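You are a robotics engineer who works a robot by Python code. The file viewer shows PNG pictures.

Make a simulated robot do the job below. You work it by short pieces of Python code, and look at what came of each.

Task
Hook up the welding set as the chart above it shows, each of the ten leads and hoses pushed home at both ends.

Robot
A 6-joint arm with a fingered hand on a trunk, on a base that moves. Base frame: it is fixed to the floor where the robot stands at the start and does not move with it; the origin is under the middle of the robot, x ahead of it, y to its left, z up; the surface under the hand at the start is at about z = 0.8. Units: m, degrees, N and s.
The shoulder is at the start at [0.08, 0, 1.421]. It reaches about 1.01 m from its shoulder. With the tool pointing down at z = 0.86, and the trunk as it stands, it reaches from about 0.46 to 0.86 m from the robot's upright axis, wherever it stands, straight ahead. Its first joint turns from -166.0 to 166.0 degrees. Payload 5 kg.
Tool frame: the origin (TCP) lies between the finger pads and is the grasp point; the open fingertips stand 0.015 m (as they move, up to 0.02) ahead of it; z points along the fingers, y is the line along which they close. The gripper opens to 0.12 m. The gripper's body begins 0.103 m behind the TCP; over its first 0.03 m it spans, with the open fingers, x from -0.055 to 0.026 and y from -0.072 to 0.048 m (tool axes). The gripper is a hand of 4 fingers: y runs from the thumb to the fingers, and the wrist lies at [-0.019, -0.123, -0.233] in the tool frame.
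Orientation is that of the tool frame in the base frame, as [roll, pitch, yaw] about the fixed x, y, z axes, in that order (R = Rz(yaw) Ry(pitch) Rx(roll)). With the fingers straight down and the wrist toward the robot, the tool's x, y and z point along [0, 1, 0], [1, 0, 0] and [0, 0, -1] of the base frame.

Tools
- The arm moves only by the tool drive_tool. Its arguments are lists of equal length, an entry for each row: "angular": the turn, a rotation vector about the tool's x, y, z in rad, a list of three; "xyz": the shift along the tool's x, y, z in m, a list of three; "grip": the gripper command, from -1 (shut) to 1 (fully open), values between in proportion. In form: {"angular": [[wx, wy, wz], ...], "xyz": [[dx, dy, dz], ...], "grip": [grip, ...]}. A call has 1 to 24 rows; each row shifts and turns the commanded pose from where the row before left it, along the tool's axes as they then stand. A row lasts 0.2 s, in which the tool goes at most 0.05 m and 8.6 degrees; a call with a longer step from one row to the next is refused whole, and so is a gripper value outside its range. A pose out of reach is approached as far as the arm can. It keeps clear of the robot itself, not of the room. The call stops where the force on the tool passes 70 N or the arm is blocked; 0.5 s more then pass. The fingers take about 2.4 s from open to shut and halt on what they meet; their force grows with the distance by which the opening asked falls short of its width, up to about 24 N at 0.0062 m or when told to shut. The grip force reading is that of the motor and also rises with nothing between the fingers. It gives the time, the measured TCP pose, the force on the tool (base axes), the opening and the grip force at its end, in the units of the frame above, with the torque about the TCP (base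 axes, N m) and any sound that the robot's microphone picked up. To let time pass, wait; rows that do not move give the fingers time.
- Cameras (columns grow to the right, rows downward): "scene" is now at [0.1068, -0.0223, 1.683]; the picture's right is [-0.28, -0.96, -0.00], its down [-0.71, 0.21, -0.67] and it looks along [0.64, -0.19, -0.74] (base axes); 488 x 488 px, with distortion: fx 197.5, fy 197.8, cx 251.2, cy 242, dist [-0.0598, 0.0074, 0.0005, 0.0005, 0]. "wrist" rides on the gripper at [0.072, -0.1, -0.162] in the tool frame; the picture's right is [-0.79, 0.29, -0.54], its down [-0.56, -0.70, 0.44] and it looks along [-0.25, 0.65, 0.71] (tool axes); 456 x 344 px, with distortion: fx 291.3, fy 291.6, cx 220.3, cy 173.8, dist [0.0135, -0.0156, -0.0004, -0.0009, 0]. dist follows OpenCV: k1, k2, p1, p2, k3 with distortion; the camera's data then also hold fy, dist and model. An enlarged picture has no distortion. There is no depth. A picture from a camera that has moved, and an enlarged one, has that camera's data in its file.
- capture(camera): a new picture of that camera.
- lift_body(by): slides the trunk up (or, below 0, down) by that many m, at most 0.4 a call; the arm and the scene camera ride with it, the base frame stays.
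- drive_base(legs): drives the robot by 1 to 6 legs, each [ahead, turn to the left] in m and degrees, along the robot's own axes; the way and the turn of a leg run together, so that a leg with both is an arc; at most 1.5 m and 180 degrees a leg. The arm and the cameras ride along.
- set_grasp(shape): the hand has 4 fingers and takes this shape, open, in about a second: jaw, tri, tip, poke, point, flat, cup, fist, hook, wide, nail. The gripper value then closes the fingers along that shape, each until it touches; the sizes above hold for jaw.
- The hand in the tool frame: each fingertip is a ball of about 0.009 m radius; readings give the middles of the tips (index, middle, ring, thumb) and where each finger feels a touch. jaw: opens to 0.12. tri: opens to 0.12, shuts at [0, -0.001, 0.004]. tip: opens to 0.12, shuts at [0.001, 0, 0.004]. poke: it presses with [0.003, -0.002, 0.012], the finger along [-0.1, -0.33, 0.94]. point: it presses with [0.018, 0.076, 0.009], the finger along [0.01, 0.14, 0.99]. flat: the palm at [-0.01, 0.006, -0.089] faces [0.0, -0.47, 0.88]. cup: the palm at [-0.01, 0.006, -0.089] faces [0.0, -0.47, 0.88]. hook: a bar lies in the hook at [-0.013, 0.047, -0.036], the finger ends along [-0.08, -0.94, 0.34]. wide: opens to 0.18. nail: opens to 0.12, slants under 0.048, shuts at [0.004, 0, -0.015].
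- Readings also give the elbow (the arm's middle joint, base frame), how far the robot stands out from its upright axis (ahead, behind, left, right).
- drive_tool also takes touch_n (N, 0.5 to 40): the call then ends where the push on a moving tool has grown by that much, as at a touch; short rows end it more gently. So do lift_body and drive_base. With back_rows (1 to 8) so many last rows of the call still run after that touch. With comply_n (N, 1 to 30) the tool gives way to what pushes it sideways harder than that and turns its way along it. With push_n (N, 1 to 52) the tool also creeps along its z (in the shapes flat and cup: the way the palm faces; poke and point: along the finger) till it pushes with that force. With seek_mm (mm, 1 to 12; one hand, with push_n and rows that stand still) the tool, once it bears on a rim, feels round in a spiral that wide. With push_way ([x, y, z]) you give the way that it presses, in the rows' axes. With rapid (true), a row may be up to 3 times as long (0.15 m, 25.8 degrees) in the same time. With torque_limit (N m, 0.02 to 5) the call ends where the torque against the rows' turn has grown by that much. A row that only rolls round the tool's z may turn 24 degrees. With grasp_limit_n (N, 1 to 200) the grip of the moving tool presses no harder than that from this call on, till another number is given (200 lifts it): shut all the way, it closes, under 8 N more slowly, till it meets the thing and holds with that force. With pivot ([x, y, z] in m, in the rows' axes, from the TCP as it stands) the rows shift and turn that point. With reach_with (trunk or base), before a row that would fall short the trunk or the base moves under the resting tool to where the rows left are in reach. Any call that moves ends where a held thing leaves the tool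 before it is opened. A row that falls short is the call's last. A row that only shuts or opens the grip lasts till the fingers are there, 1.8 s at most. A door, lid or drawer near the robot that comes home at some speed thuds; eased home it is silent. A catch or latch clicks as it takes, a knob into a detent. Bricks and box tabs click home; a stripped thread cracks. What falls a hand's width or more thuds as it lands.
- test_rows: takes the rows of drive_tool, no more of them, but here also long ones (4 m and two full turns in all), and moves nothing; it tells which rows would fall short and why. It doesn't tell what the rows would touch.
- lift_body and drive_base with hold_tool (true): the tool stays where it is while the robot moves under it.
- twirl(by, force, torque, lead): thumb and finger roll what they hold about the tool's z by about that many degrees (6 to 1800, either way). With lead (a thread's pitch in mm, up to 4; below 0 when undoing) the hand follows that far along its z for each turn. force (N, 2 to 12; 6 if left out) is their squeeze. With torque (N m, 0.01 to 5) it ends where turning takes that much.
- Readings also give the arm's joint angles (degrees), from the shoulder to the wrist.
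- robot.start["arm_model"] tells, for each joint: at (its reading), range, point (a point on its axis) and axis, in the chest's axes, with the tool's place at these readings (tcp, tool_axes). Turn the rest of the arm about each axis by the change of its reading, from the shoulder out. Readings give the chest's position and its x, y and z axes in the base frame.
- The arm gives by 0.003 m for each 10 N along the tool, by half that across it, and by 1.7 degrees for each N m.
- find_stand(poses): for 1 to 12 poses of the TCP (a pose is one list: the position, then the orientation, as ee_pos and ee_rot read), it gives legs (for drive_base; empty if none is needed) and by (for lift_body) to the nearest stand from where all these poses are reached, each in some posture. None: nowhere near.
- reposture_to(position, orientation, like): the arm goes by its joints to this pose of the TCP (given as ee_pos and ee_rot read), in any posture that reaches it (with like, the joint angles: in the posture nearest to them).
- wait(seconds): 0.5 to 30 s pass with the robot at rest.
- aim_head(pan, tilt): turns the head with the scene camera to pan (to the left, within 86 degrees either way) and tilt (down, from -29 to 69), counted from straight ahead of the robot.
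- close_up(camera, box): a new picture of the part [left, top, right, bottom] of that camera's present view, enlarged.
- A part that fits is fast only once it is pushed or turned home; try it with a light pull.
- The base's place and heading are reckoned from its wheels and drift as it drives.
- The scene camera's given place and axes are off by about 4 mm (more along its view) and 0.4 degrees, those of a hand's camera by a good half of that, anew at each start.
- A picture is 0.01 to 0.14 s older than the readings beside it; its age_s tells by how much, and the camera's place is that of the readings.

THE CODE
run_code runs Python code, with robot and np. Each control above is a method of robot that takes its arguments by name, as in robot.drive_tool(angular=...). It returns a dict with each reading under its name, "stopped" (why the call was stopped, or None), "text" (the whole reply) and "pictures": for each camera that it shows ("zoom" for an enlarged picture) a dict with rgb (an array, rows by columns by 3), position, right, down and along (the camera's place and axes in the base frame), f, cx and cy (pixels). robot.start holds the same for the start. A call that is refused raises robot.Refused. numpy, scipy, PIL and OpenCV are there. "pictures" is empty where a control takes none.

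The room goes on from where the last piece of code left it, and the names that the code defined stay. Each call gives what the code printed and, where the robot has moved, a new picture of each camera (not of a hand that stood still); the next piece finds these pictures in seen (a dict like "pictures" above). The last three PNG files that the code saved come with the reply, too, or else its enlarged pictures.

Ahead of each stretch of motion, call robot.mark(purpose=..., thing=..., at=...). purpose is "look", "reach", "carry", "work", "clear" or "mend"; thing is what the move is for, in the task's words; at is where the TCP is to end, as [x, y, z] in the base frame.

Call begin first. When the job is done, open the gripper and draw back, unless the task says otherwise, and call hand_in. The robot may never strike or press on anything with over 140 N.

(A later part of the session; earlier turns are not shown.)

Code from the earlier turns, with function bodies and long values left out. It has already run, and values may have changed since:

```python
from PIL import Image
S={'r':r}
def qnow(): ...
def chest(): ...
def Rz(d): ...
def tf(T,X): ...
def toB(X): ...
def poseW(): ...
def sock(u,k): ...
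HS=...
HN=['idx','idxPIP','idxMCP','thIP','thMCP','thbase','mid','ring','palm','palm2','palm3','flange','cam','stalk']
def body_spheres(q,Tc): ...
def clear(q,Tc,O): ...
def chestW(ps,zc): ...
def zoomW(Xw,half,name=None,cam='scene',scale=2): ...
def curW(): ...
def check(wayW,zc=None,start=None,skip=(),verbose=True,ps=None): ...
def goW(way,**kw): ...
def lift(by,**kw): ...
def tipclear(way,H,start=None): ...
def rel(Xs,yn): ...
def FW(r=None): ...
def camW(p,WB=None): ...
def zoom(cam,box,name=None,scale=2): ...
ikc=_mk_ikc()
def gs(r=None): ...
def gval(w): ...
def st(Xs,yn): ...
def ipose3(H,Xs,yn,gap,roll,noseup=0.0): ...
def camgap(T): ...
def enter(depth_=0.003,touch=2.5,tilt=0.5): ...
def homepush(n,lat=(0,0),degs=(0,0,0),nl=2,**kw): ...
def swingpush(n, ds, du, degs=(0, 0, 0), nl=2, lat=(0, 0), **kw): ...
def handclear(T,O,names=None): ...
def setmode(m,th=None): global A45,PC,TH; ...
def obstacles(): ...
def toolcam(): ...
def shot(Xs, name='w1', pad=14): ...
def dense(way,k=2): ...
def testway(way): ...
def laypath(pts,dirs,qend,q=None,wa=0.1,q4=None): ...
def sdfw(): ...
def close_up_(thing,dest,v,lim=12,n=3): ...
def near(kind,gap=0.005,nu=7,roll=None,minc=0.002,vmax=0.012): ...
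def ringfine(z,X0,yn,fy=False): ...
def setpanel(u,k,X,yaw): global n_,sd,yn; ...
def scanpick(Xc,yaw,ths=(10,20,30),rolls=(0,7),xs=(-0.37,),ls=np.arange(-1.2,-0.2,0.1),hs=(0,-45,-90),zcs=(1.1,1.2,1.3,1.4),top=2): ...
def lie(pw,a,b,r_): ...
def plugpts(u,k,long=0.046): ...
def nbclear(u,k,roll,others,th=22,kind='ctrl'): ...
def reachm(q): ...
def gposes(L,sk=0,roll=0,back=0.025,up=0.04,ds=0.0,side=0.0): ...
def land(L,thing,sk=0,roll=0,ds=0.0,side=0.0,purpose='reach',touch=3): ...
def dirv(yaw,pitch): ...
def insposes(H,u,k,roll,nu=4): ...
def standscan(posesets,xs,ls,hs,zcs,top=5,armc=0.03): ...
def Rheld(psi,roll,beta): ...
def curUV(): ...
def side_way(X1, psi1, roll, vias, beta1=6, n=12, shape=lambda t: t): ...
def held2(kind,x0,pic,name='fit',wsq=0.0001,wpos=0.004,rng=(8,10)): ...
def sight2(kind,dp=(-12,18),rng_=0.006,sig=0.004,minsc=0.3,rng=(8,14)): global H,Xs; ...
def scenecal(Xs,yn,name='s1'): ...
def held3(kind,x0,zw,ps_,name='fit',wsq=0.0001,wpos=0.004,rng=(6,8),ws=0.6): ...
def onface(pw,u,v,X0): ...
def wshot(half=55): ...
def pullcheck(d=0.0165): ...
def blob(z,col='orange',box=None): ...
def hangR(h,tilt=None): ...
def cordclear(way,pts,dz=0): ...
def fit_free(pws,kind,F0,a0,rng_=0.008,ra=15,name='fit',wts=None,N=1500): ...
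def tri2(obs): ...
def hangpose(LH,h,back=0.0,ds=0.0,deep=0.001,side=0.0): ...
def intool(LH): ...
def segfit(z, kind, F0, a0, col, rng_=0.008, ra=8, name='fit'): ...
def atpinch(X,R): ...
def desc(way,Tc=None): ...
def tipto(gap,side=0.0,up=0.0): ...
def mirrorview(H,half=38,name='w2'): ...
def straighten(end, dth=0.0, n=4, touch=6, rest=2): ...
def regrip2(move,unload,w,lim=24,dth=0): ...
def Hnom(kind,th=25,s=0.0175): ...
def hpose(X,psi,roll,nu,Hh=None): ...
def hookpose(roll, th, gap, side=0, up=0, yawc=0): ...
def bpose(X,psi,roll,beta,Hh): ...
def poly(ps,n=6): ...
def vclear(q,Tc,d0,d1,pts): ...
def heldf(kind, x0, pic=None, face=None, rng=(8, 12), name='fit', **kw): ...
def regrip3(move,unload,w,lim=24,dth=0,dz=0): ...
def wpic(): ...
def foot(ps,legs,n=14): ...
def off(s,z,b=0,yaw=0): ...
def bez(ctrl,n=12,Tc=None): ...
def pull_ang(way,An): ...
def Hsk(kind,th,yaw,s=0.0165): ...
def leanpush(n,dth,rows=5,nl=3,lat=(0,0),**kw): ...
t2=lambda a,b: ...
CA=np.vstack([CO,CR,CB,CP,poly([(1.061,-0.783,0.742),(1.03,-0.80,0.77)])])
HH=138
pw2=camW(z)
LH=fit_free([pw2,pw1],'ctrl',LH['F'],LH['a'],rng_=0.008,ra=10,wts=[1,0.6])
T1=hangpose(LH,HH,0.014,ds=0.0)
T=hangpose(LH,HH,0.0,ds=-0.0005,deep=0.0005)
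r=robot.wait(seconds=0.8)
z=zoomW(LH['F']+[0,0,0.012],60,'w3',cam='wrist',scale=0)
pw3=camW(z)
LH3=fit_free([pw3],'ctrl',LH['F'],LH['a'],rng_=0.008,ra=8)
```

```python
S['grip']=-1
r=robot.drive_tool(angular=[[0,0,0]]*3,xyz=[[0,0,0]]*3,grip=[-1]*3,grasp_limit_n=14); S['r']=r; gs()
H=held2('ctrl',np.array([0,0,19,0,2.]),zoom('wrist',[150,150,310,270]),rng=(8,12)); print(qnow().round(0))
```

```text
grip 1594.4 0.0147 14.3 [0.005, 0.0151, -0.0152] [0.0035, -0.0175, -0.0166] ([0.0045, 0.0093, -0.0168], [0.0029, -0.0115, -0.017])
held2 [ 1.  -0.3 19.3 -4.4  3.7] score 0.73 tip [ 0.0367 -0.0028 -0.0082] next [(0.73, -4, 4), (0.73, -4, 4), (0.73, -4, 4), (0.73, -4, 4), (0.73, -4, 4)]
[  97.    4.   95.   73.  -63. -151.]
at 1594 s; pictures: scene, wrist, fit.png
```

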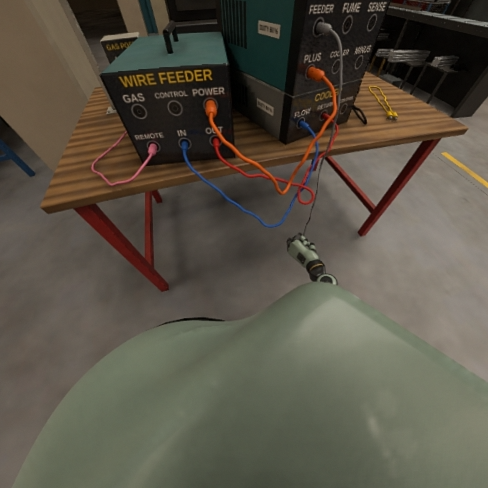

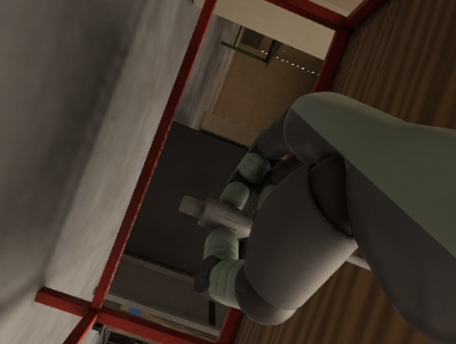

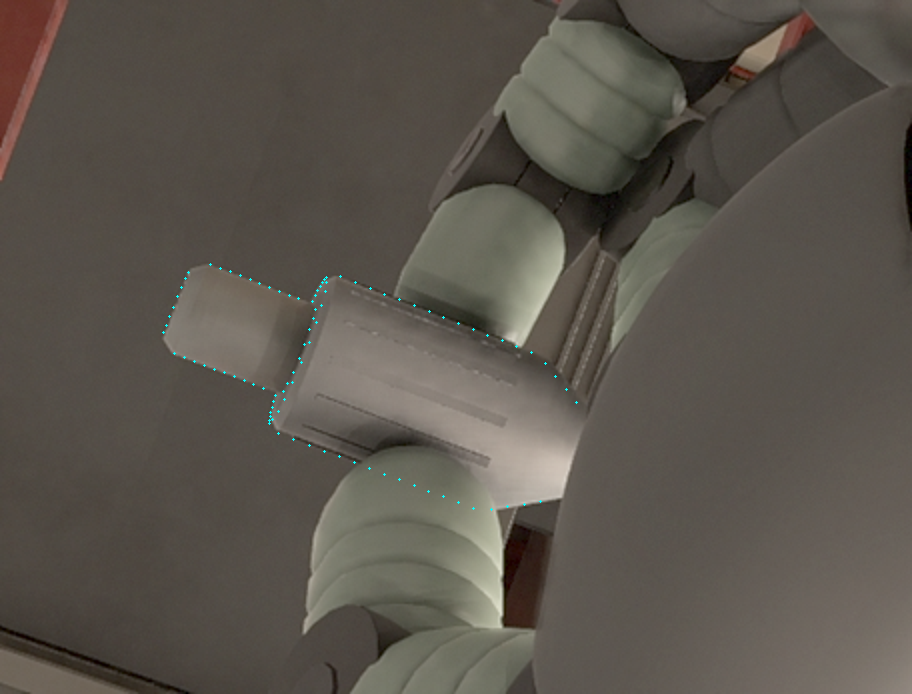

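```python
pts=[(1.045,-0.725,0.455),(1.10,-0.735,0.485),(1.155,-0.735,0.525),(1.21,-0.73,0.57)]
dirs=[dirv(*x) for x in [(-42,-66),(-44,-42),(-48,-18),(-55,4)]]
Tl=S['WB']@chest(); TB=hpose((1.21,-0.73,0.57),-55,0,4); qB=ikc(np.linalg.inv(Tl)@TB); print(qB)
for roll in (0,15,30): print(roll,ikc(np.linalg.inv(Tl)@hpose((1.21,-0.73,0.57),-55,roll,4)).round(0))
way=laypath(pts,dirs,qB,wa=0.5); desc(way); print(check(dense(way)),cordclear(way,CA)); print(vclear(ikc(np.linalg.inv(Tl)@way[-1]),Tl,0,0.6,CA))
```

```text
[ 107.1244   32.9536   96.6122   57.4328 -141.4672  -54.9733]
0 [ 107.   33.   97.   57. -141.  -55.]
15 [ 101.   33.  101.   39. -146.  -60.]
30 [  95.   33.  104.   15. -149.  -70.]
[ 101.   10.  100.   64.  -89. -126.] [ 102.   15.  108.   53. -107.  -98.]   qsolve short by 9 mm
[ 113.   15.  106.   71. -107.  -79.]   qsolve short by 8 mm
[ 109.   15.   53.  156. -107.  -67.] 
  pinch [ 1.04 -0.72  0.45] nose yaw -42 up -66 U up -24 [101, 10, 100, 64, -89, -126]
  pinch [ 1.1  -0.73  0.48] nose yaw -44 up -42 U up -48 [102, 15, 108, 53, -107, -98]
  pinch [ 1.15 -0.74  0.52] nose yaw -70 up -28 U up -51 [113, 15, 106, 71, -107, -79]
  pinch [ 1.21 -0.73  0.58] nose yaw -61 up 18 U up 28 [109, 15, 53, 156, -107, -67]
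joint margin 6 [ 111.   16.   59.  141. -109.  -71.] clear 0.246 ('table', 'palm2') max step 6 end q [ 109.   15.   53.  156. -107.  -67.]
(np.float64(5.916209051130409), np.float64(0.24582738248959438), np.float64(5.804662789715124)) 0.101
[0.212, 0.16, 0.144, 0.159, 0.211, 0.231]
at 1594 s; pictures: none, as the robot has not moved
```

```python
pe=poseW()
for zc in (0.9,1.0,1.1,1.2):
    Ci=np.linalg.inv(chestW(pe,zc)); print('zc',zc)
    for psi in (-55,-90,-120,-150):
        o=[]
        for nu in (-35,-15,5):
            q=ikc(Ci@hpose((1.2,-0.74,0.56),psi,0,nu)); o.append(None if q is None else q.round(0).astype(int).tolist())
        print('  ',psi,o)
```

```text
zc 0.9
   -55 [[111, 17, 126, 52, -123, -77], [108, 25, 113, 54, -134, -64], [106, 32, 97, 57, -141, -54]]
   -90 [[105, 9, 138, 28, -111, -54], [109, 18, 127, 42, -122, -41], [112, 23, 113, 55, -127, -30]]
   -120 [[92, 7, 142, -1, -107, -32], [104, 12, 136, 22, -115, -21], [113, 14, 127, 43, -116, -10]]
   -150 [[80, 9, 138, -29, -112, -9], [94, 9, 141, -3, -113, 2], [108, 6, 139, 22, -108, 11]]
zc 1.0
   -55 [[111, 8, 118, 45, -111, -91], [108, 17, 106, 45, -124, -79], [106, 26, 89, 46, -132, -70]]
   -90 [[105, -1, 130, 26, -94, -63], [109, 8, 119, 37, -108, -53], [112, 16, 105, 47, -117, -44]]
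   -120 [[92, -5, 133, -1, -86, -31], [104, 1, 128, 20, -97, -28], [113, 5, 119, 39, -103, -22]]
   -150 [[80, -1, 129, -27, -94, 1], [94, -3, 132, -3, -92, 3], [108, -4, 130, 21, -89, 4]]
zc 1.1
   -55 [[111, 3, 107, 42, -99, -103], [108, 13, 95, 39, -112, -91], [106, 23, 77, 38, -120, -82]]
   -90 [[105, -7, 117, 27, -77, -71], [109, 3, 108, 35, -95, -63], [112, 12, 93, 43, -106, -56]]
   -120 [[92, -11, 121, -1, -68, -31], [104, -5, 116, 21, -80, -34], [113, 1, 106, 38, -90, -33]]
   -150 [[80, -7, 117, -28, -78, 9], [94, -9, 120, -3, -74, 4], [108, -9, 117, 22, -72, -3]]
zc 1.2
   -55 [[111, 2, 91, 41, -87, -114], [108, 12, 79, 36, -99, -101], [106, 25, 57, 34, -106, -94]]
   -90 [[105, -8, 102, 30, -63, -80], [109, 1, 92, 35, -81, -73], [112, 12, 76, 41, -93, -67]]
   -120 [[92, -12, 105, -1, -51, -31], [104, -7, 101, 23, -64, -41], [113, 0, 90, 39, -76, -43]]
   -150 [[80, -8, 102, -31, -64, 18], [94, -11, 104, -4, -57, 5], [108, -10, 100, 25, -57, -10]]
at 1594 s; pictures: none, as the robot has not moved
```

```python
Tl=S['WB']@chest(); Tl[2,3]+=0.21; Ci=np.linalg.inv(Tl); print(ikc(Ci@curW()).round(0))
keys=[((1.05,-0.725,0.455),-44,-68),((1.10,-0.735,0.48),-52,-46),((1.155,-0.74,0.52),-70,-22),((1.2,-0.745,0.57),-98,0)]
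way=[hpose(X,psi,0,nu) for X,psi,nu in keys]; desc(way,Tl); ck=check(way,zc=Tl[2,3]); print(vclear(ikc(Ci@way[-1]),Tl,0,0.42,CA))
if ck and ck[0]>4:
    robot.mark(purpose='carry',thing='grey lead to wire feeder CONTROL',at=toB(sock('wf','CONTROL')+Rz(-9.7)[:,0]*0.03).tolist())
    r=lift(0.21,hold_tool=True); gs()
    if testway(way):
        r=goW(way,vmax=0.03,wmax=8,quiet=True); print(r['stopped'],r['time_s'],qnow().round(0)); gs(); FW()
        H=held2('ctrl',H['x']+[0,0,0,0,-6],zoom('wrist',[150,150,310,270]),rng=(10,16))
```

```text
[ 97.  15.  41.  97. -60. 161.]
  pinch [ 1.05 -0.72  0.46] nose yaw -37 up -68 U up -22 [97, 3, 75, 64, -56, -151]
  pinch [ 1.1  -0.74  0.48] nose yaw -50 up -46 U up -44 [99, 3, 88, 44, -72, -116]
  pinch [ 1.16 -0.74  0.52] nose yaw -70 up -22 U up -68 [103, 6, 95, 36, -90, -84]
  pinch [ 1.2  -0.74  0.57] nose yaw -98 up 0 U up -90 [112, 6, 101, 40, -99, -51]
joint margin -8 [  97.    9.   58.   85.  -56. -180.] clear 0.243 ('table', 'palm') max step 348 end q [112.   6. 101.  40. -99. -51.]
[0.14, 0.104, 0.093, 0.103, 0.124, 0.165]
at 1594 s; pictures: none, as the robot has not moved
```

```python
w1=way[:2]; w2=way[2:]; desc(w1); ck=check(w1); ck2=check(w2,zc=Tl[2,3],start=w1[-1])
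if ck and ck[0]>4 and ck2[0]>2:
    robot.mark(purpose='carry',thing='grey lead to wire feeder CONTROL',at=toB(sock('wf','CONTROL')+Rz(-9.7)[:,0]*0.03).tolist())
    r=goW(w1,vmax=0.03,wmax=8,quiet=True); print(r['stopped']); r=lift(0.21,hold_tool=True); gs()
    r=goW(w2,vmax=0.03,wmax=8,quiet=True); print(r['stopped'],r['time_s'],qnow().round(0)); gs(); FW()
    H=held2('ctrl',H['x']+[0,0,0,0,-6],zoom('wrist',[150,150,310,270]),rng=(10,16))
```

```text
pinch [ 1.05 -0.72  0.46] nose yaw -37 up -68 U up -22 [97, 3, 111, 50, -76, -119]
  pinch [ 1.1  -0.74  0.48] nose yaw -50 up -46 U up -44 [99, 9, 117, 42, -98, -93]
joint margin 17 [ 99.   9. 117.  42. -98. -93.] clear 0.247 ('table', 'palm') max step 8 end q [ 99.   9. 117.  42. -98. -93.]
joint margin 16 [112.   6. 101.  40. -99. -51.] clear 0.243 ('table', 'palm') max step 6 end q [112.   6. 101.  40. -99. -51.]
None
stopped: None | time_s: 1600.0 | ee_pos: [1.2521, -0.3444, 0.4691] | chest position: [1.3639, -0.8538, 1.1073]
  grip 1600.0 0.0137 14.3 [0.0045, 0.0134, -0.0153] [0.0037, -0.0185, -0.0169] ([0.0052, 0.0077, -0.0171], [0.0035, -0.0105, -0.0178])
None 1602.4 [ 112.    6.  101.   40. -100.  -51.]
  grip 1602.4 0.0138 14.5 [0.0045, 0.0134, -0.0153] [0.0037, -0.0185, -0.0169] ([0.0054, 0.0083, -0.017], [0.0035, -0.0113, -0.0159])
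  F W [-0.3  0.1  0.8] T W [ 0.034 -0.012  0.03 ] tips [0.0045, 0.0134, -0.0153] [0.0037, -0.0185, -0.0169]
held2 [ 0.8  0.1 18.2 -4.2  2.1] score 0.65 tip [ 0.0363 -0.0031 -0.0075] next [(0.65, -4, 2), (0.65, -4, 2), (0.65, -4, 2), (0.65, -4, 2), (0.65, -4, 2)]
at 1603 s; pictures: scene, wrist, fit.png
```

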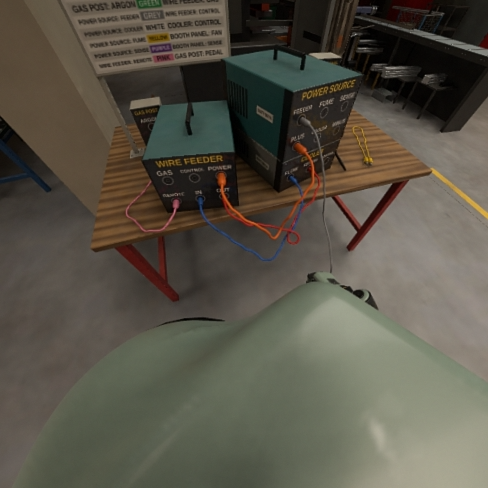

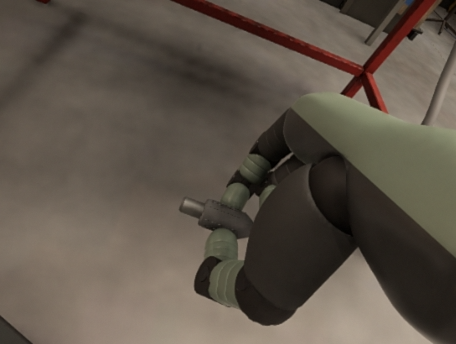

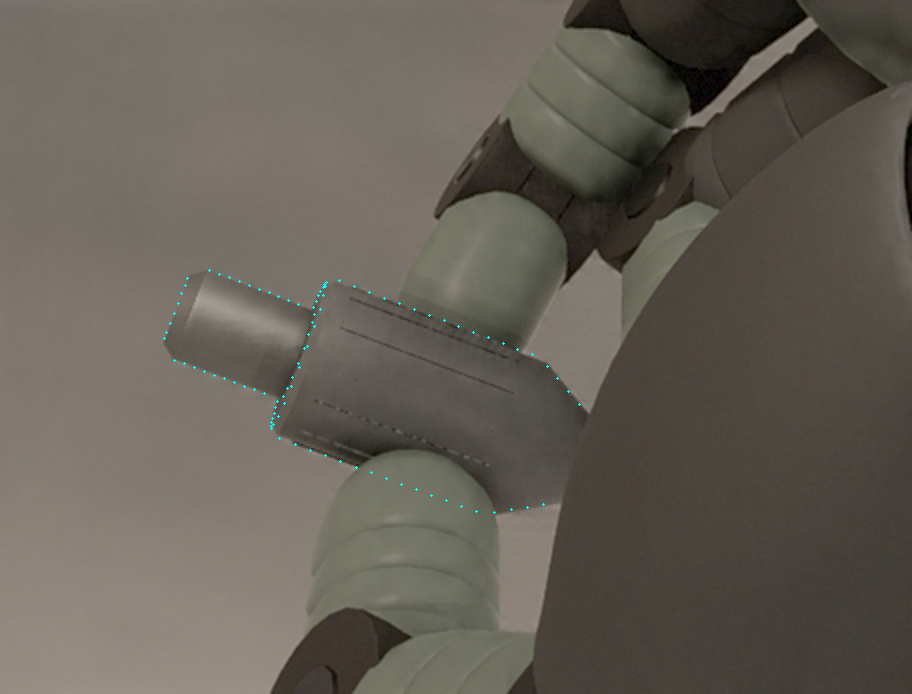

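```python
def losclear(T,X,Tc,cam):
    q=ikc(np.linalg.inv(Tc)@T); B,Rr=body_spheres(q,Tc); v=cam-X; v/=np.linalg.norm(v); D=np.linalg.norm(np.cross(B-X,v),axis=1)-Rr; i=D.argmin()
    return round(float(D[i]),3),(HN[i] if i<len(HN) else 'arm%d'%(i-len(HN)))
Xs=sock('wf','CONTROL'); yn=-9.7; n_=Rz(yn)[:,0]; sd=Rz(yn)[:,1]
Th=S['WB']@chest(); Th[2,3]+=0.41; cam=camW(robot.capture(camera='scene')['pictures']['scene'])['position']+[0,0,0.41]; print(cam)
for roll in (-45,-30,-20,-10,0):
    T=ipose3(H,Xs,yn,0.002,roll,0); T2=ipose3(H,Xs,yn,-0.015,roll,0); q=ikc(np.linalg.inv(Th)@T2)
    print(roll,losclear(T,Xs,Th,cam),q.round(0),clear(q,Th,obstacles())[:3],np.round(camgap(T),3))
```

```text
[ 1.4012 -1.0609  1.7744]
Traceback (most recent call last):
  File "code545", line 8, in <module>
    print(roll,losclear(T,Xs,Th,cam),q.round(0),clear(q,Th,obstacles())[:3],np.round(camgap(T),3))
               ~~~~~~~~^^^^^^^^^^^^^
  File "code545", line 2, in losclear
    q=ikc(np.linalg.inv(Tc)@T); B,Rr=body_spheres(q,Tc); v=cam-X; v/=np.linalg.norm(v); D=np.linalg.norm(np.cross(B-X,v),axis=1)-Rr; i=D.argmin()
                                     ~~~~~~~~~~~~^^^^^^
  File "code20", line 34, in body_spheres
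    T,pts,axs=fk(q,True); X=[tf(T,HS[:,:3])]; R=[HS[:,3]]
              ~~^^^^^^^^
  File "code6", line 15, in fk
    R=rotm(Ja[i],np.radians(q[i]-J0[i])); M=np.eye(4); M[:3,:3]=R; M[:3,3]=Jp[i]-R@Jp[i]; T=T@M
                            ~^^^
TypeError: 'NoneType' object is not subscriptable
at 1605 s; pictures: none, as the robot has not moved
```

```python
for dz in (0.3,0.36,0.41):
  Th=S['WB']@chest(); Th[2,3]+=dz; cam_=cam+[0,0,dz-0.41]; print(dz)
  for roll in (-45,-30,-20,-10,0):
    T=ipose3(H,Xs,yn,0.002,roll,0); T2=ipose3(H,Xs,yn,-0.015,roll,0); q=ikc(np.linalg.inv(Th)@T2)
    if q is None: print(roll,'unreach'); continue
    c=clear(q,Th,obstacles()); print('  ',roll,losclear(T,Xs,Th,cam_),q.round(0),'%.3f'%c[0],c[1:3],np.round(camgap(T),3))
```

```text
0.3
   -45 (-0.002, 'idxPIP') [  11.   30.   54.  -81. -111.  113.] 0.010 ('wf', 'thIP') [0.002 0.992]
   -30 (-0.0, 'idxMCP') [  13.   27.   69.  -70. -110.  108.] 0.010 ('wf', 'thIP') [0.002 1.039]
   -20 (-0.01, 'idxMCP') [  15.   25.   77.  -62. -111.  106.] 0.010 ('wf', 'thIP') [0.002 1.067]
   -10 (-0.015, 'palm') [  18.   24.   85.  -53. -111.  105.] 0.010 ('wf', 'thIP') [0.002 1.092]
   0 (-0.022, 'palm') [  21.   23.   90.  -43. -112.  104.] 0.010 ('wf', 'thIP') [0.002 1.112]
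0.36
   -45 (-0.001, 'idxPIP') [  11.   36.   33.  -76. -108.  129.] 0.010 ('wf', 'thIP') [0.002 0.992]
   -30 (-0.002, 'idxMCP') [  13.   28.   57.  -67. -106.  119.] 0.010 ('wf', 'thIP') [0.002 1.039]
   -20 (-0.014, 'idxMCP') [  15.   25.   68.  -59. -106.  115.] 0.010 ('wf', 'thIP') [0.002 1.067]
   -10 (-0.013, 'palm') [  18.   23.   76.  -50. -106.  113.] 0.010 ('wf', 'thIP') [0.002 1.092]
   0 (-0.019, 'palm') [  21.   21.   83.  -41. -105.  111.] 0.010 ('wf', 'thIP') [0.002 1.112]
0.41
-45 unreach
   -30 (-0.003, 'idxMCP') [  13.   31.   43.  -64. -102.  129.] 0.010 ('wf', 'thIP') [0.002 1.039]
   -20 (-0.016, 'idxMCP') [  15.   26.   57.  -57. -101.  123.] 0.010 ('wf', 'thIP') [0.002 1.067]
   -10 (-0.011, 'palm') [  18.   23.   68.  -49. -100.  119.] 0.010 ('wf', 'thIP') [0.002 1.092]
   0 (-0.016, 'palm') [ 21.  21.  76. -40. -99. 116.] 0.010 ('wf', 'thIP') [0.002 1.112]
at 1605 s; pictures: none, as the robot has not moved
```

```python
Th=S['WB']@chest(); Th[2,3]+=0.42; S['roll']=-10
T0_=curW(); T0_[2,3]+=0.42
Tg=ipose3(H,Xs,yn,0.045,-10,12)
keys=[((1.19,-0.80,1.0),-118,0,12),((1.16,-0.88,1.0),-138,0,20),((1.11,-0.97,0.99),-156,-3,22),((1.05,-1.05,0.975),-172,-6,20),((0.985,-1.095,0.96),-184,-9,16)]
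way=[hpose(X,psi,roll,nu) for X,psi,roll,nu in keys]+[Tg]; desc(way,Th); print(check(way,zc=Th[2,3],start=T0_))
Ci=np.linalg.inv(Th); print([vclear(ikc(Ci@T),Th,0,0,CA)[0] for T in way])
```

```text
pinch [ 1.19 -0.8   1.  ] nose yaw -118 up 12 U up -78 [113, -3, 110, 44, -94, -29]
  pinch [ 1.16 -0.88  1.  ] nose yaw -138 up 20 U up -70 [105, -21, 122, 42, -74, -9]
  pinch [ 1.11 -0.97  0.99] nose yaw -154 up 22 U up -68 [62, -34, 126, -6, -38, 57]
  pinch [ 1.05 -1.05  0.98] nose yaw -170 up 20 U up -69 [16, -21, 116, -52, -75, 120]
  pinch [ 0.98 -1.1   0.96] nose yaw 179 up 16 U up -71 [9, -3, 98, -55, -94, 127]
  pinch [ 0.92 -1.09  0.94] nose yaw 173 up 12 U up -74 [12, 10, 80, -54, -96, 129]
joint margin 9 [ 75. -33. 126.  15. -42.  31.] clear 0.033 ('plug wf POWER', 'idx') max step 24 end q [ 12.  10.  80. -54. -96. 129.]
(np.float64(8.832172139287536), np.float64(0.03304633827230062), np.float64(23.96726414927076))
[0.167, 0.17, 0.139, 0.076, 0.043, 0.035]
at 1605 s; pictures: none, as the robot has not moved
```

```python
q0=qnow(); qg=ikc(Ci@Tg)
way=bez([q0,[85,-8,118,25,-85,-5],[35,-8,112,-45,-85,105],qg],14,Th); desc(way,Th); print(check(way,zc=Th[2,3],start=T0_))
print([vclear(ikc(Ci@T),Th,0,0,CA)[0] for T in way])
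```

```text
pinch [ 1.17 -0.78  0.98] nose yaw -104 up 1 U up -86 [106, 4, 104, 36, -97, -40]
  pinch [ 1.15 -0.81  0.98] nose yaw -110 up 3 U up -81 [99, 1, 107, 31, -94, -28]
  pinch [ 1.12 -0.84  0.97] nose yaw -118 up 4 U up -76 [92, -1, 109, 24, -92, -14]
  pinch [ 1.1  -0.86  0.96] nose yaw -127 up 2 U up -71 [84, -2, 110, 16, -91, 1]
  pinch [ 1.09 -0.89  0.94] nose yaw -136 up -1 U up -68 [77, -3, 110, 8, -89, 16]
  pinch [ 1.07 -0.9   0.94] nose yaw -146 up -5 U up -68 [69, -4, 110, 0, -89, 32]
  pinch [ 1.05 -0.92  0.93] nose yaw -155 up -8 U up -69 [61, -4, 109, -9, -88, 47]
  pinch [ 1.04 -0.94  0.92] nose yaw -164 up -9 U up -73 [53, -4, 107, -18, -88, 63]
  pinch [ 1.02 -0.95  0.92] nose yaw -173 up -8 U up -78 [45, -3, 105, -26, -89, 77]
  pinch [ 1.   -0.97  0.93] nose yaw -179 up -4 U up -85 [37, -1, 101, -34, -89, 91]
  pinch [ 0.97 -0.99  0.93] nose yaw 176 up 0 U up -88 [30, 1, 97, -41, -90, 103]
  pinch [ 0.95 -1.02  0.94] nose yaw 174 up 5 U up -82 [24, 3, 92, -47, -92, 114]
  pinch [ 0.94 -1.06  0.94] nose yaw 173 up 9 U up -77 [18, 6, 87, -51, -94, 123]
  pinch [ 0.92 -1.09  0.94] nose yaw 173 up 12 U up -74 [12, 10, 81, -54, -96, 129]
joint margin 16 [110.   6. 102.  39. -99. -49.] clear 0.023 ('plug wf POWER', 'idx') max step 8 end q [ 12.  10.  81. -54. -96. 129.]
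(np.float64(15.950399445390275), np.float64(0.02274108256456701), np.float64(7.594626883759474))
[0.136, 0.114, 0.099, 0.092, 0.09, 0.092, 0.083, 0.057, 0.034, 0.013, 0.008, 0.021, 0.002, 0.035]
at 1605 s; pictures: none, as the robot has not moved
```

```python
keys=[((1.16,-0.80,1.0),-112,0,6),((1.11,-0.86,1.01),-130,0,10),((1.06,-0.93,1.015),-150,-2,12),((1.02,-1.0,1.005),-167,-5,14),((0.985,-1.06,0.985),-180,-8,15),((0.955,-1.092,0.96),-186,-10,14)]
way=[hpose(X,psi,roll,nu) for X,psi,roll,nu in keys]+[Tg]; desc(way,Th); ck=check(way,zc=Th[2,3],start=T0_)
print([vclear(ikc(Ci@T),Th,0,0,CA)[0] for T in way])
```

```text
pinch [ 1.16 -0.8   1.  ] nose yaw -112 up 6 U up -84 [106, -1, 110, 40, -93, -31]
  pinch [ 1.11 -0.86  1.01] nose yaw -130 up 10 U up -80 [93, -12, 121, 30, -77, -5]
  pinch [ 1.06 -0.93  1.01] nose yaw -149 up 12 U up -78 [64, -21, 127, -2, -59, 43]
  pinch [ 1.02 -1.    1.  ] nose yaw -166 up 14 U up -75 [32, -17, 121, -40, -71, 94]
  pinch [ 0.98 -1.06  0.98] nose yaw -178 up 15 U up -72 [15, -6, 106, -53, -89, 117]
  pinch [ 0.96 -1.09  0.96] nose yaw 177 up 14 U up -72 [11, 3, 92, -55, -95, 126]
  pinch [ 0.92 -1.09  0.94] nose yaw 173 up 12 U up -74 [12, 10, 80, -54, -96, 129]
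joint margin 8 [ 68. -20. 127.   3. -60.  36.] clear 0.033 ('plug wf POWER', 'idx') max step 14 end q [ 12.  10.  80. -54. -96. 129.]
[0.144, 0.144, 0.139, 0.089, 0.054, 0.04, 0.035]
at 1605 s; pictures: none, as the robot has not moved
```

```python
lift(0.4); gs(); print(curW()[:3,3]-T0_[:3,3]); ck=check(way); ok=testway(way)
if ck and ck[0]>4 and ok:
    r=goW(way,vmax=0.035,wmax=7,quiet=True); print(r['stopped'],r['time_s'],qnow().round(0)); gs()
    sight2('ctrl',rng_=0.008,rng=(10,14)); print('  off model',(Rz(-yn)@(Xs-sock('wf','CONTROL'))*1000).round(1))
```

```text
stopped: None | time_s: 1612.8 | ee_pos: [1.3276, -0.4239, 0.9525] | chest position: [1.3634, -0.8541, 1.509]
  grip 1612.8 0.0137 14.0 [0.0045, 0.0134, -0.0153] [0.0037, -0.0185, -0.0169] ([0.0057, 0.0074, -0.0169], [0.0032, -0.0112, -0.0161])
[ 0.0008  0.0004 -0.0217]
joint margin 5 [ 61. -20. 130.  -6. -62.  48.] clear 0.033 ('plug wf POWER', 'idx') max step 14 end q [ 12.  10.  84. -54. -98. 127.]
would fall short: row 4, 5, 6, 7 (row 4: the arm would meet the robot's body; short by 0.048 m and 11.0 degrees; another posture of the arm reaches the last pose; with reach_with the robot looks for a place from which the rows are in reach)
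at 1613 s; pictures: scene, wrist
```

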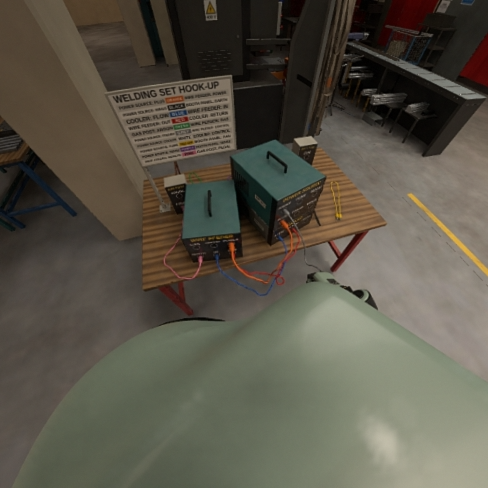

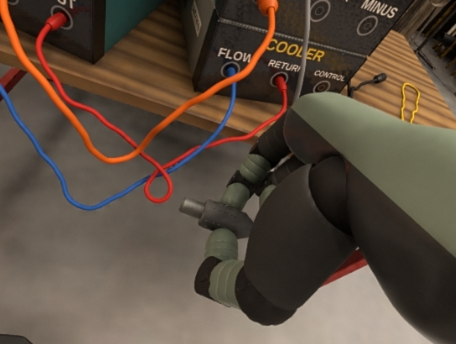

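```python
Th=S['WB']@chest(); Ci=np.linalg.inv(Th); q0=qnow(); qg=ikc(Ci@Tg)
way=bez([q0,[85,0,124,28,-90,-8],[30,0,124,-45,-90,110],qg],14); desc(way); ck=check(way)
print([vclear(ikc(Ci@T),Th,0,0,CA)[0] for T in way]); ok=testway(way)
```

```text
pinch [ 1.17 -0.76  0.98] nose yaw -102 up -1 U up -88 [106, 5, 105, 37, -98, -41]
  pinch [ 1.13 -0.79  0.99] nose yaw -108 up 0 U up -85 [99, 4, 109, 32, -96, -29]
  pinch [ 1.1  -0.81  1.  ] nose yaw -115 up 1 U up -81 [91, 3, 112, 25, -95, -15]
  pinch [ 1.07 -0.84  1.  ] nose yaw -124 up 1 U up -78 [84, 3, 115, 18, -94, 0]
  pinch [ 1.04 -0.86  1.  ] nose yaw -134 up 0 U up -76 [75, 2, 116, 9, -93, 16]
  pinch [ 1.01 -0.89  1.  ] nose yaw -144 up -0 U up -76 [67, 2, 117, 1, -92, 32]
  pinch [ 0.99 -0.91  1.  ] nose yaw -154 up -1 U up -77 [59, 2, 116, -8, -92, 48]
  pinch [ 0.97 -0.94  1.  ] nose yaw -164 up 0 U up -79 [50, 2, 115, -17, -92, 63]
  pinch [ 0.95 -0.96  1.  ] nose yaw -172 up 2 U up -82 [43, 3, 112, -26, -93, 78]
  pinch [ 0.94 -0.99  1.  ] nose yaw -179 up 5 U up -83 [35, 4, 109, -34, -93, 92]
  pinch [ 0.93 -1.01  0.99] nose yaw 176 up 9 U up -81 [28, 5, 104, -41, -94, 104]
  pinch [ 0.92 -1.04  0.98] nose yaw 173 up 12 U up -78 [22, 6, 99, -47, -95, 114]
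  pinch [ 0.92 -1.07  0.96] nose yaw 172 up 13 U up -75 [17, 8, 92, -51, -96, 122]
  pinch [ 0.92 -1.09  0.94] nose yaw 173 up 12 U up -74 [12, 10, 84, -54, -98, 127]
joint margin 16 [111.   6. 102.  39. -99. -49.] clear 0.016 ('plug wf POWER', 'idx') max step 8 end q [ 12.  10.  84. -54. -98. 127.]
[0.132, 0.114, 0.103, 0.104, 0.113, 0.126, 0.113, 0.089, 0.071, 0.062, 0.052, 0.034, 0.027, 0.035]
every row is in reach
at 1613 s; pictures: scene, wrist
```

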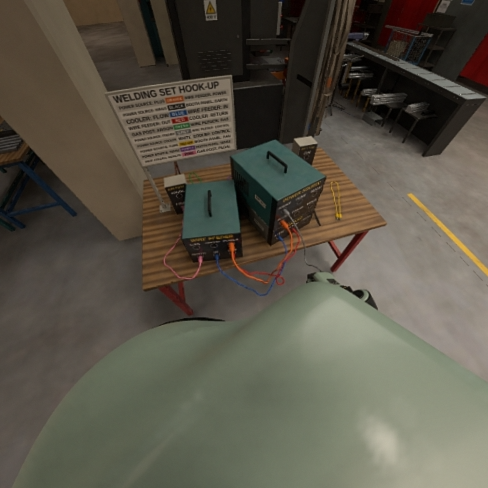

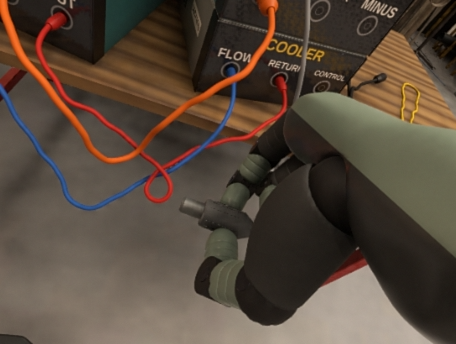

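```python
way=bez([q0,[85,-2,124,28,-90,-8],[20,-5,124,-50,-92,114],qg],14); ck=check(way); tipclear(way,H)
print([vclear(ikc(Ci@T),Th,0,0,CA)[0] for T in way]); ok=testway(way)
if ck and ck[0]>4 and ok:
    r=goW(way,vmax=0.035,wmax=7.5,quiet=True); print(r['stopped'],r['time_s'],qnow().round(0)); gs()
    sight2('ctrl',rng_=0.008,rng=(10,14)); print('  off model',(Rz(-yn)@(Xs-sock('wf','CONTROL'))*1000).round(1)); Xs1=Xs.copy(); cam1=tf(curW(),HS[12,:3])
```

```text
joint margin 16 [110.   6. 102.  39. -99. -49.] clear 0.024 ('plug wf POWER', 'idx') max step 8 end q [ 12.  10.  84. -54. -98. 127.]
tip clear 0.024 plug wf POWER 37 / 48
[0.13, 0.111, 0.103, 0.107, 0.119, 0.115, 0.085, 0.063, 0.054, 0.051, 0.037, 0.03, 0.031, 0.035]
every row is in reach
None 1617.0 [ 13.  10.  84. -54. -98. 127.]
  grip 1617.0 0.0136 14.0 [0.0045, 0.0134, -0.0153] [0.0016, -0.0196, -0.017] ([0.0051, 0.0078, -0.0162], [0.0019, -0.0115, -0.0161])
ring [ 0.8497 -1.0799  0.9497] shift (out,side,up) mm [3.1 3.  1.2] score 0.98
ringfine [ 0.8493 -1.0788  0.9486] shift (out,side,up) [-0.6  1.  -1.1] yaw -10.2 n 120 rms 0.09
held2 [ 1.1  0.2 18.7 -5.7  3.4] score 0.71 tip [ 0.036  -0.0041 -0.0078] next [(0.71, -6, 3), (0.71, -6, 4), (0.71, -5, 2), (0.68, 2, -9), (0.68, 2, -9)]
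  th_eff 15
tip gap/side/up mm [41.1 -3.1  2. ] axis side/up deg [-3.4 12.9]
  off model [2.6 3.9 0.1]
at 1617 s; pictures: scene, wrist, fit.png
```

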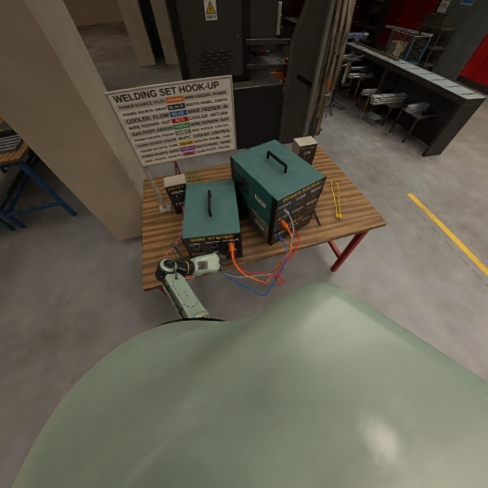

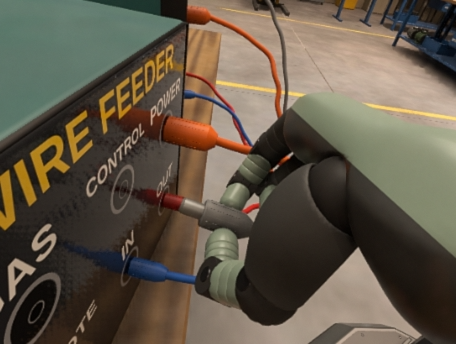

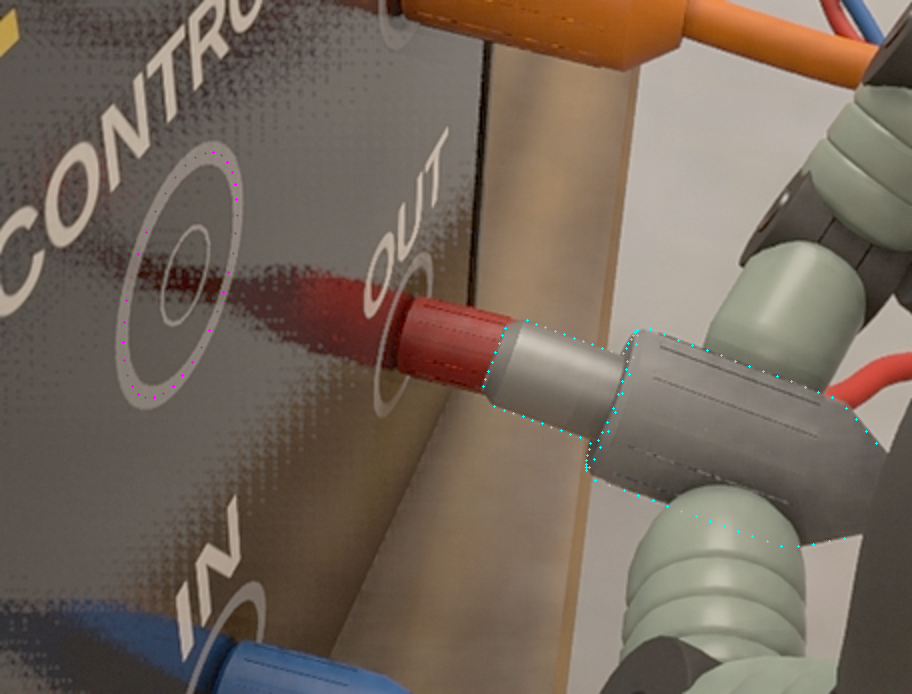

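```python
near('ctrl',gap=0.005,nu=7); print((Rz(-yn)@(Xs-Xs1)*1000).round(1)); st(Xs,yn)
```

```text
joint margin 15 [  16.   18.   75.  -52. -100.  123.] clear 0.019 ('plug wf POWER', 'idx') max step 5 end q [  16.   18.   75.  -52. -100.  123.]
camgap 0.018
None 1618.3
  grip 1618.3 0.0124 14.2 [0.0045, 0.0134, -0.0153] [0.0023, -0.0184, -0.0172] ([0.0049, 0.0087, -0.0164], [0.0029, -0.0114, -0.015])
ring [ 0.8509 -1.0787  0.9502] shift (out,side,up) mm [1.6 0.4 1.6] score 0.47
ringfine [ 0.8509 -1.0799  0.9517] shift (out,side,up) [ 0.2 -1.2  1.5] yaw -10.0 n 65 rms 0.14
held2 [ 0.6  0.  18.4 -4.6  2.8] score 0.72 tip [ 0.036  -0.0035 -0.007 ] next [(0.72, -5, 3), (0.72, -5, 3), (0.72, -5, 3), (0.69, -6, 6), (0.67, 3, -9)]
  th_eff 15
tip gap/side/up mm [ 3.   3.9 -3.4] axis side/up deg [-0.3  6.3]
[ 1.7 -0.9  3.1]
  F(out,side,up) [ 0.4 -0.6  0.8] M [-0.    -0.043 -0.004] pinch [36.1  3.6 -7.2] camgap 0.017 heard None
at 1619 s; pictures: scene, wrist, fit.png
```

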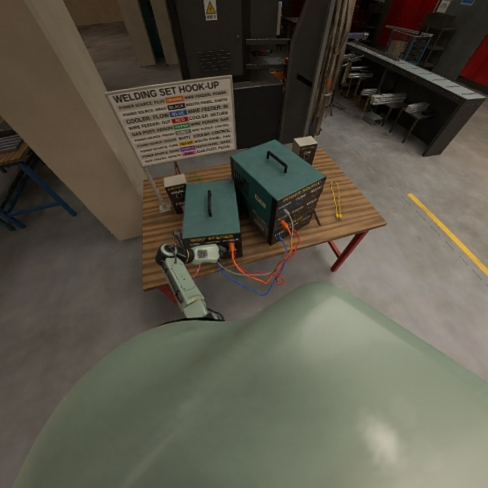

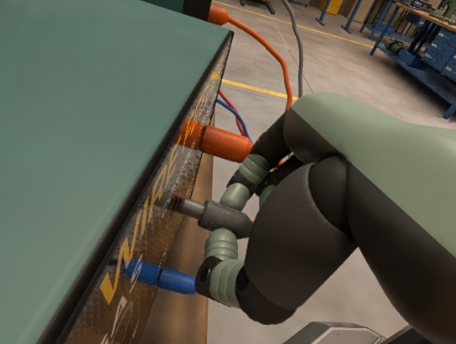

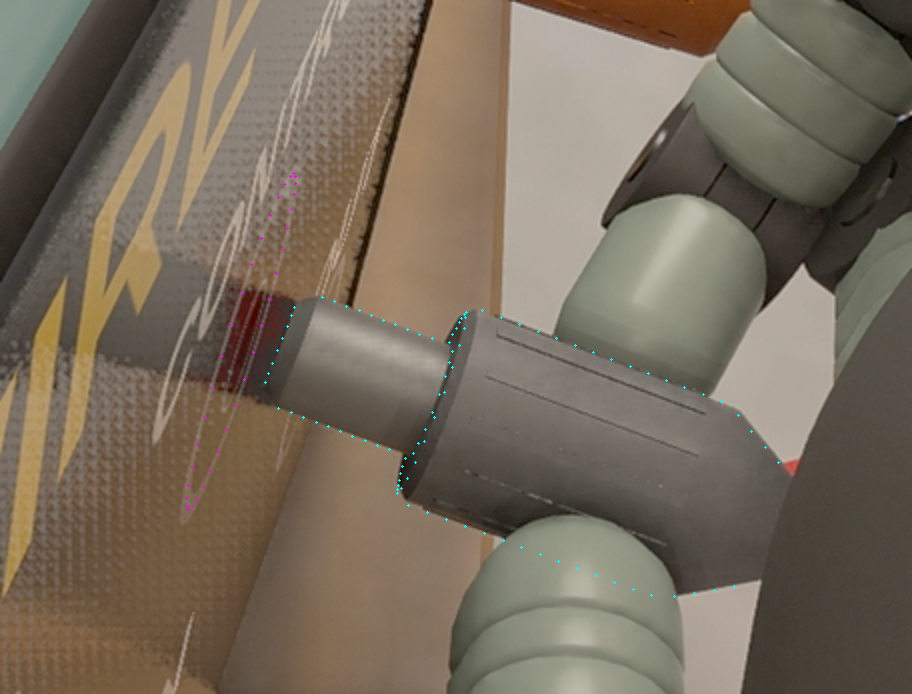

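```python
Xs=Xs+sd*0.0013+np.array([0,0,-0.0019])-n_*0.0005; rel(Xs,yn)
robot.mark(purpose='work',thing='grey plug into wire feeder CONTROL',at=toB(curW()[:3,3]-n_*0.018).tolist())
r=enter(0.004,touch=2.5); gs(); z=shot(Xs); H2=held2('ctrl',H['x'],z,name='fit',rng=(6,8)); Hs=H; H=H2; rel(Xs,yn); H=Hs; rel(Xs,yn)
```

```text
tip gap/side/up mm [ 3.5  2.6 -1.5] axis side/up deg [-0.3  6.3]
enter: stopped in row 5: the force on the tool changed by as much a 1620.3
  F(out,side,up) [ 0.5  0.8 -0.9] M [-0.022  0.02   0.06 ] pinch [29.  -1.9 -5.6] camgap 0.010 heard None
  grip 1620.3 0.0127 14.3 [0.0045, 0.0134, -0.0153] [0.0023, -0.0184, -0.0172] ([0.0043, 0.008, -0.0157], [0.003, -0.0117, -0.0161])
held2 [ 1.2  0.1 18.7 -4.5  3.1] score 0.68 tip [ 0.0362 -0.0033 -0.0074] next [(0.68, -5, 3), (0.68, -4, 3), (0.68, -5, 3), (0.64, 2, -6), (0.64, 2, -6)]
tip gap/side/up mm [-3.4  0.2  1. ] axis side/up deg [-0.4  6.9]
tip gap/side/up mm [-3.4  0.1  0.5] axis side/up deg [-0.3  6.5]
at 1620 s; pictures: scene, wrist, fit.png
```

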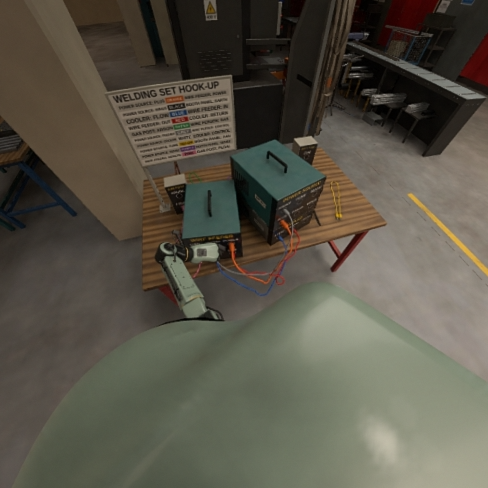

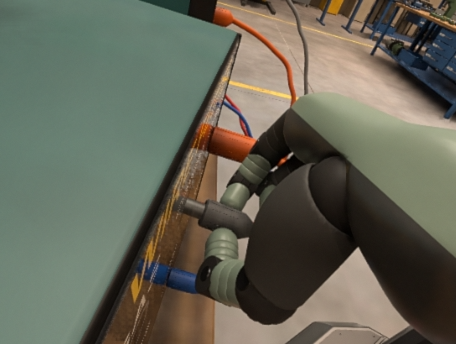

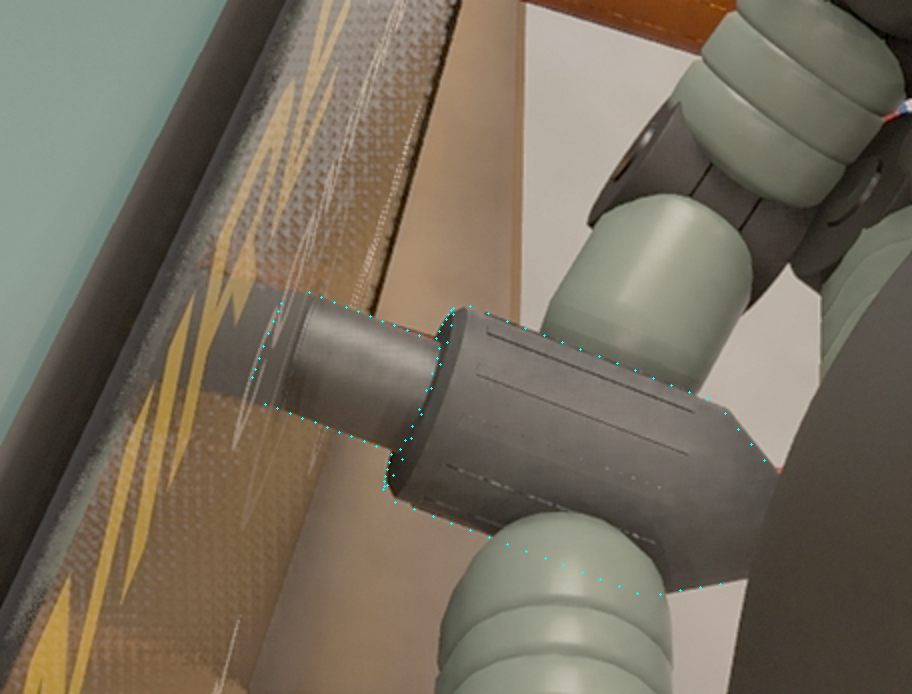

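```python
r=homepush(9,lat=(0.3,3.6),degs=(0,0,0,0,0,0,0),nl=3); gs(); print(handclear(curW(),obstacles()))
z=shot(Xs); H2=held2('ctrl',H['x']+[0,0,0,0,-5],z,name='fit',rng=(6,8)); H=H2; rel(Xs,yn)
```

```text
None 1621.9
  F(out,side,up) [ 5.1  0.3 -1.5] M [ 0.007 -0.034 -0.016] pinch [25.1 -2.3 -1.7] camgap 0.005 heard None
  grip 1621.9 0.0124 14.1 [0.0045, 0.0134, -0.0153] [0.0024, -0.0176, -0.0174] ([0.0048, 0.0078, -0.0163], [0.0015, -0.0105, -0.0164])
{'wf': 0.018, 'plug wf POWER': 0.021}
held2 [ 1.  -0.6 18.5 -2.6 -7.4] score 0.66 tip [ 0.0332 -0.0018 -0.0014] next [(0.66, -3, -7), (0.66, -3, -7), (0.64, -6, -1), (0.63, -6, -1), (0.63, -6, -1)]
tip gap/side/up mm [-7.7  1.8 -4. ] axis side/up deg [ 3.6 -3.1]
at 1622 s; pictures: scene, wrist, fit.png
```

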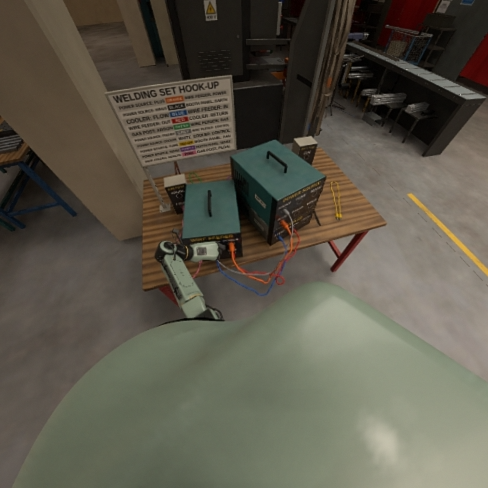

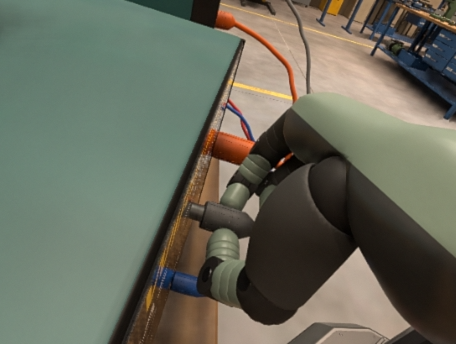

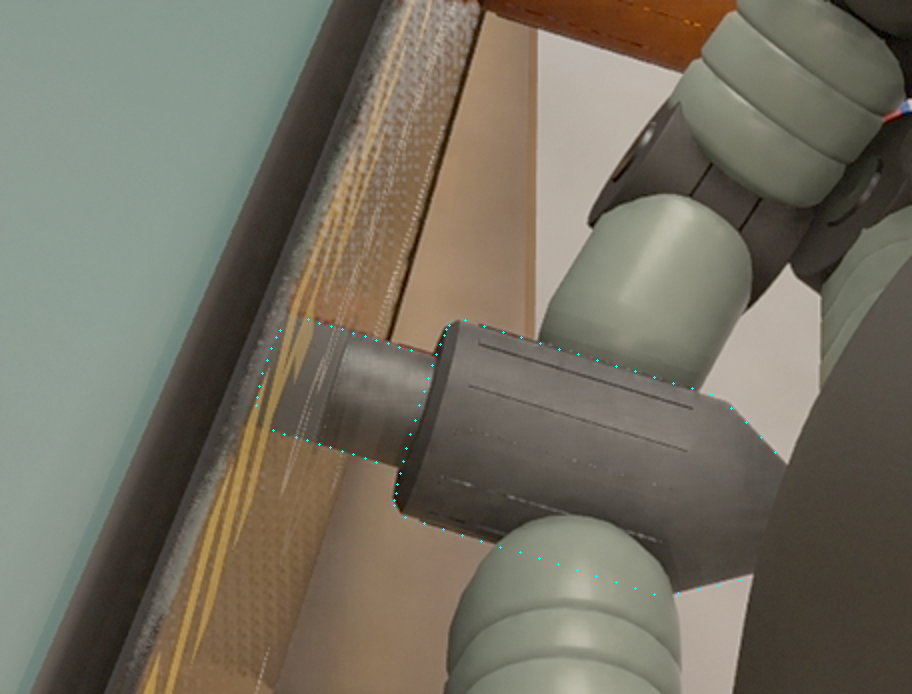

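```python
r=robot.drive_tool(angular=[[0,0,0]]*2,xyz=[[0,0,0]]*2,grip=[-1]*2,grasp_limit_n=24); S['r']=r; gs(); st(Xs,yn)
if r['gripper_force']>18:
    r=swingpush(22,-1.5,0,(0,0,0,3,-3,-3,3,0),nl=4); gs()
print(handclear(curW(),obstacles())); z=shot(Xs); Image.fromarray(z['rgb']).resize((912,688),Image.BICUBIC).save('a1.png')
```

```text
grip 1622.7 0.0116 24.6 [0.0097, 0.0122, -0.0149] [0.0022, -0.0175, -0.0167] ([0.0077, 0.0086, -0.0159], [0.0026, -0.0106, -0.0157])
  F(out,side,up) [ 4.1  1.1 -1.8] M [-0.082  0.059 -0.099] pinch [24.  -0.5 -1.1] camgap 0.005 heard None
   None 1624.5
  F(out,side,up) [19.5  0.5 -0.6] M [-0.056  0.009 -0.098] pinch [22.2 -1.1 -0.7] camgap -0.001 heard None
  grip 1624.5 0.0117 24.0 [0.0093, 0.0137, -0.0152] [-0.0011, -0.0158, -0.0177] ([0.0083, 0.0074, -0.0161], [0.0003, -0.0097, -0.017])
{'wf': 0.016, 'plug wf POWER': 0.02}
at 1625 s; pictures: scene, wrist, a1.png
```

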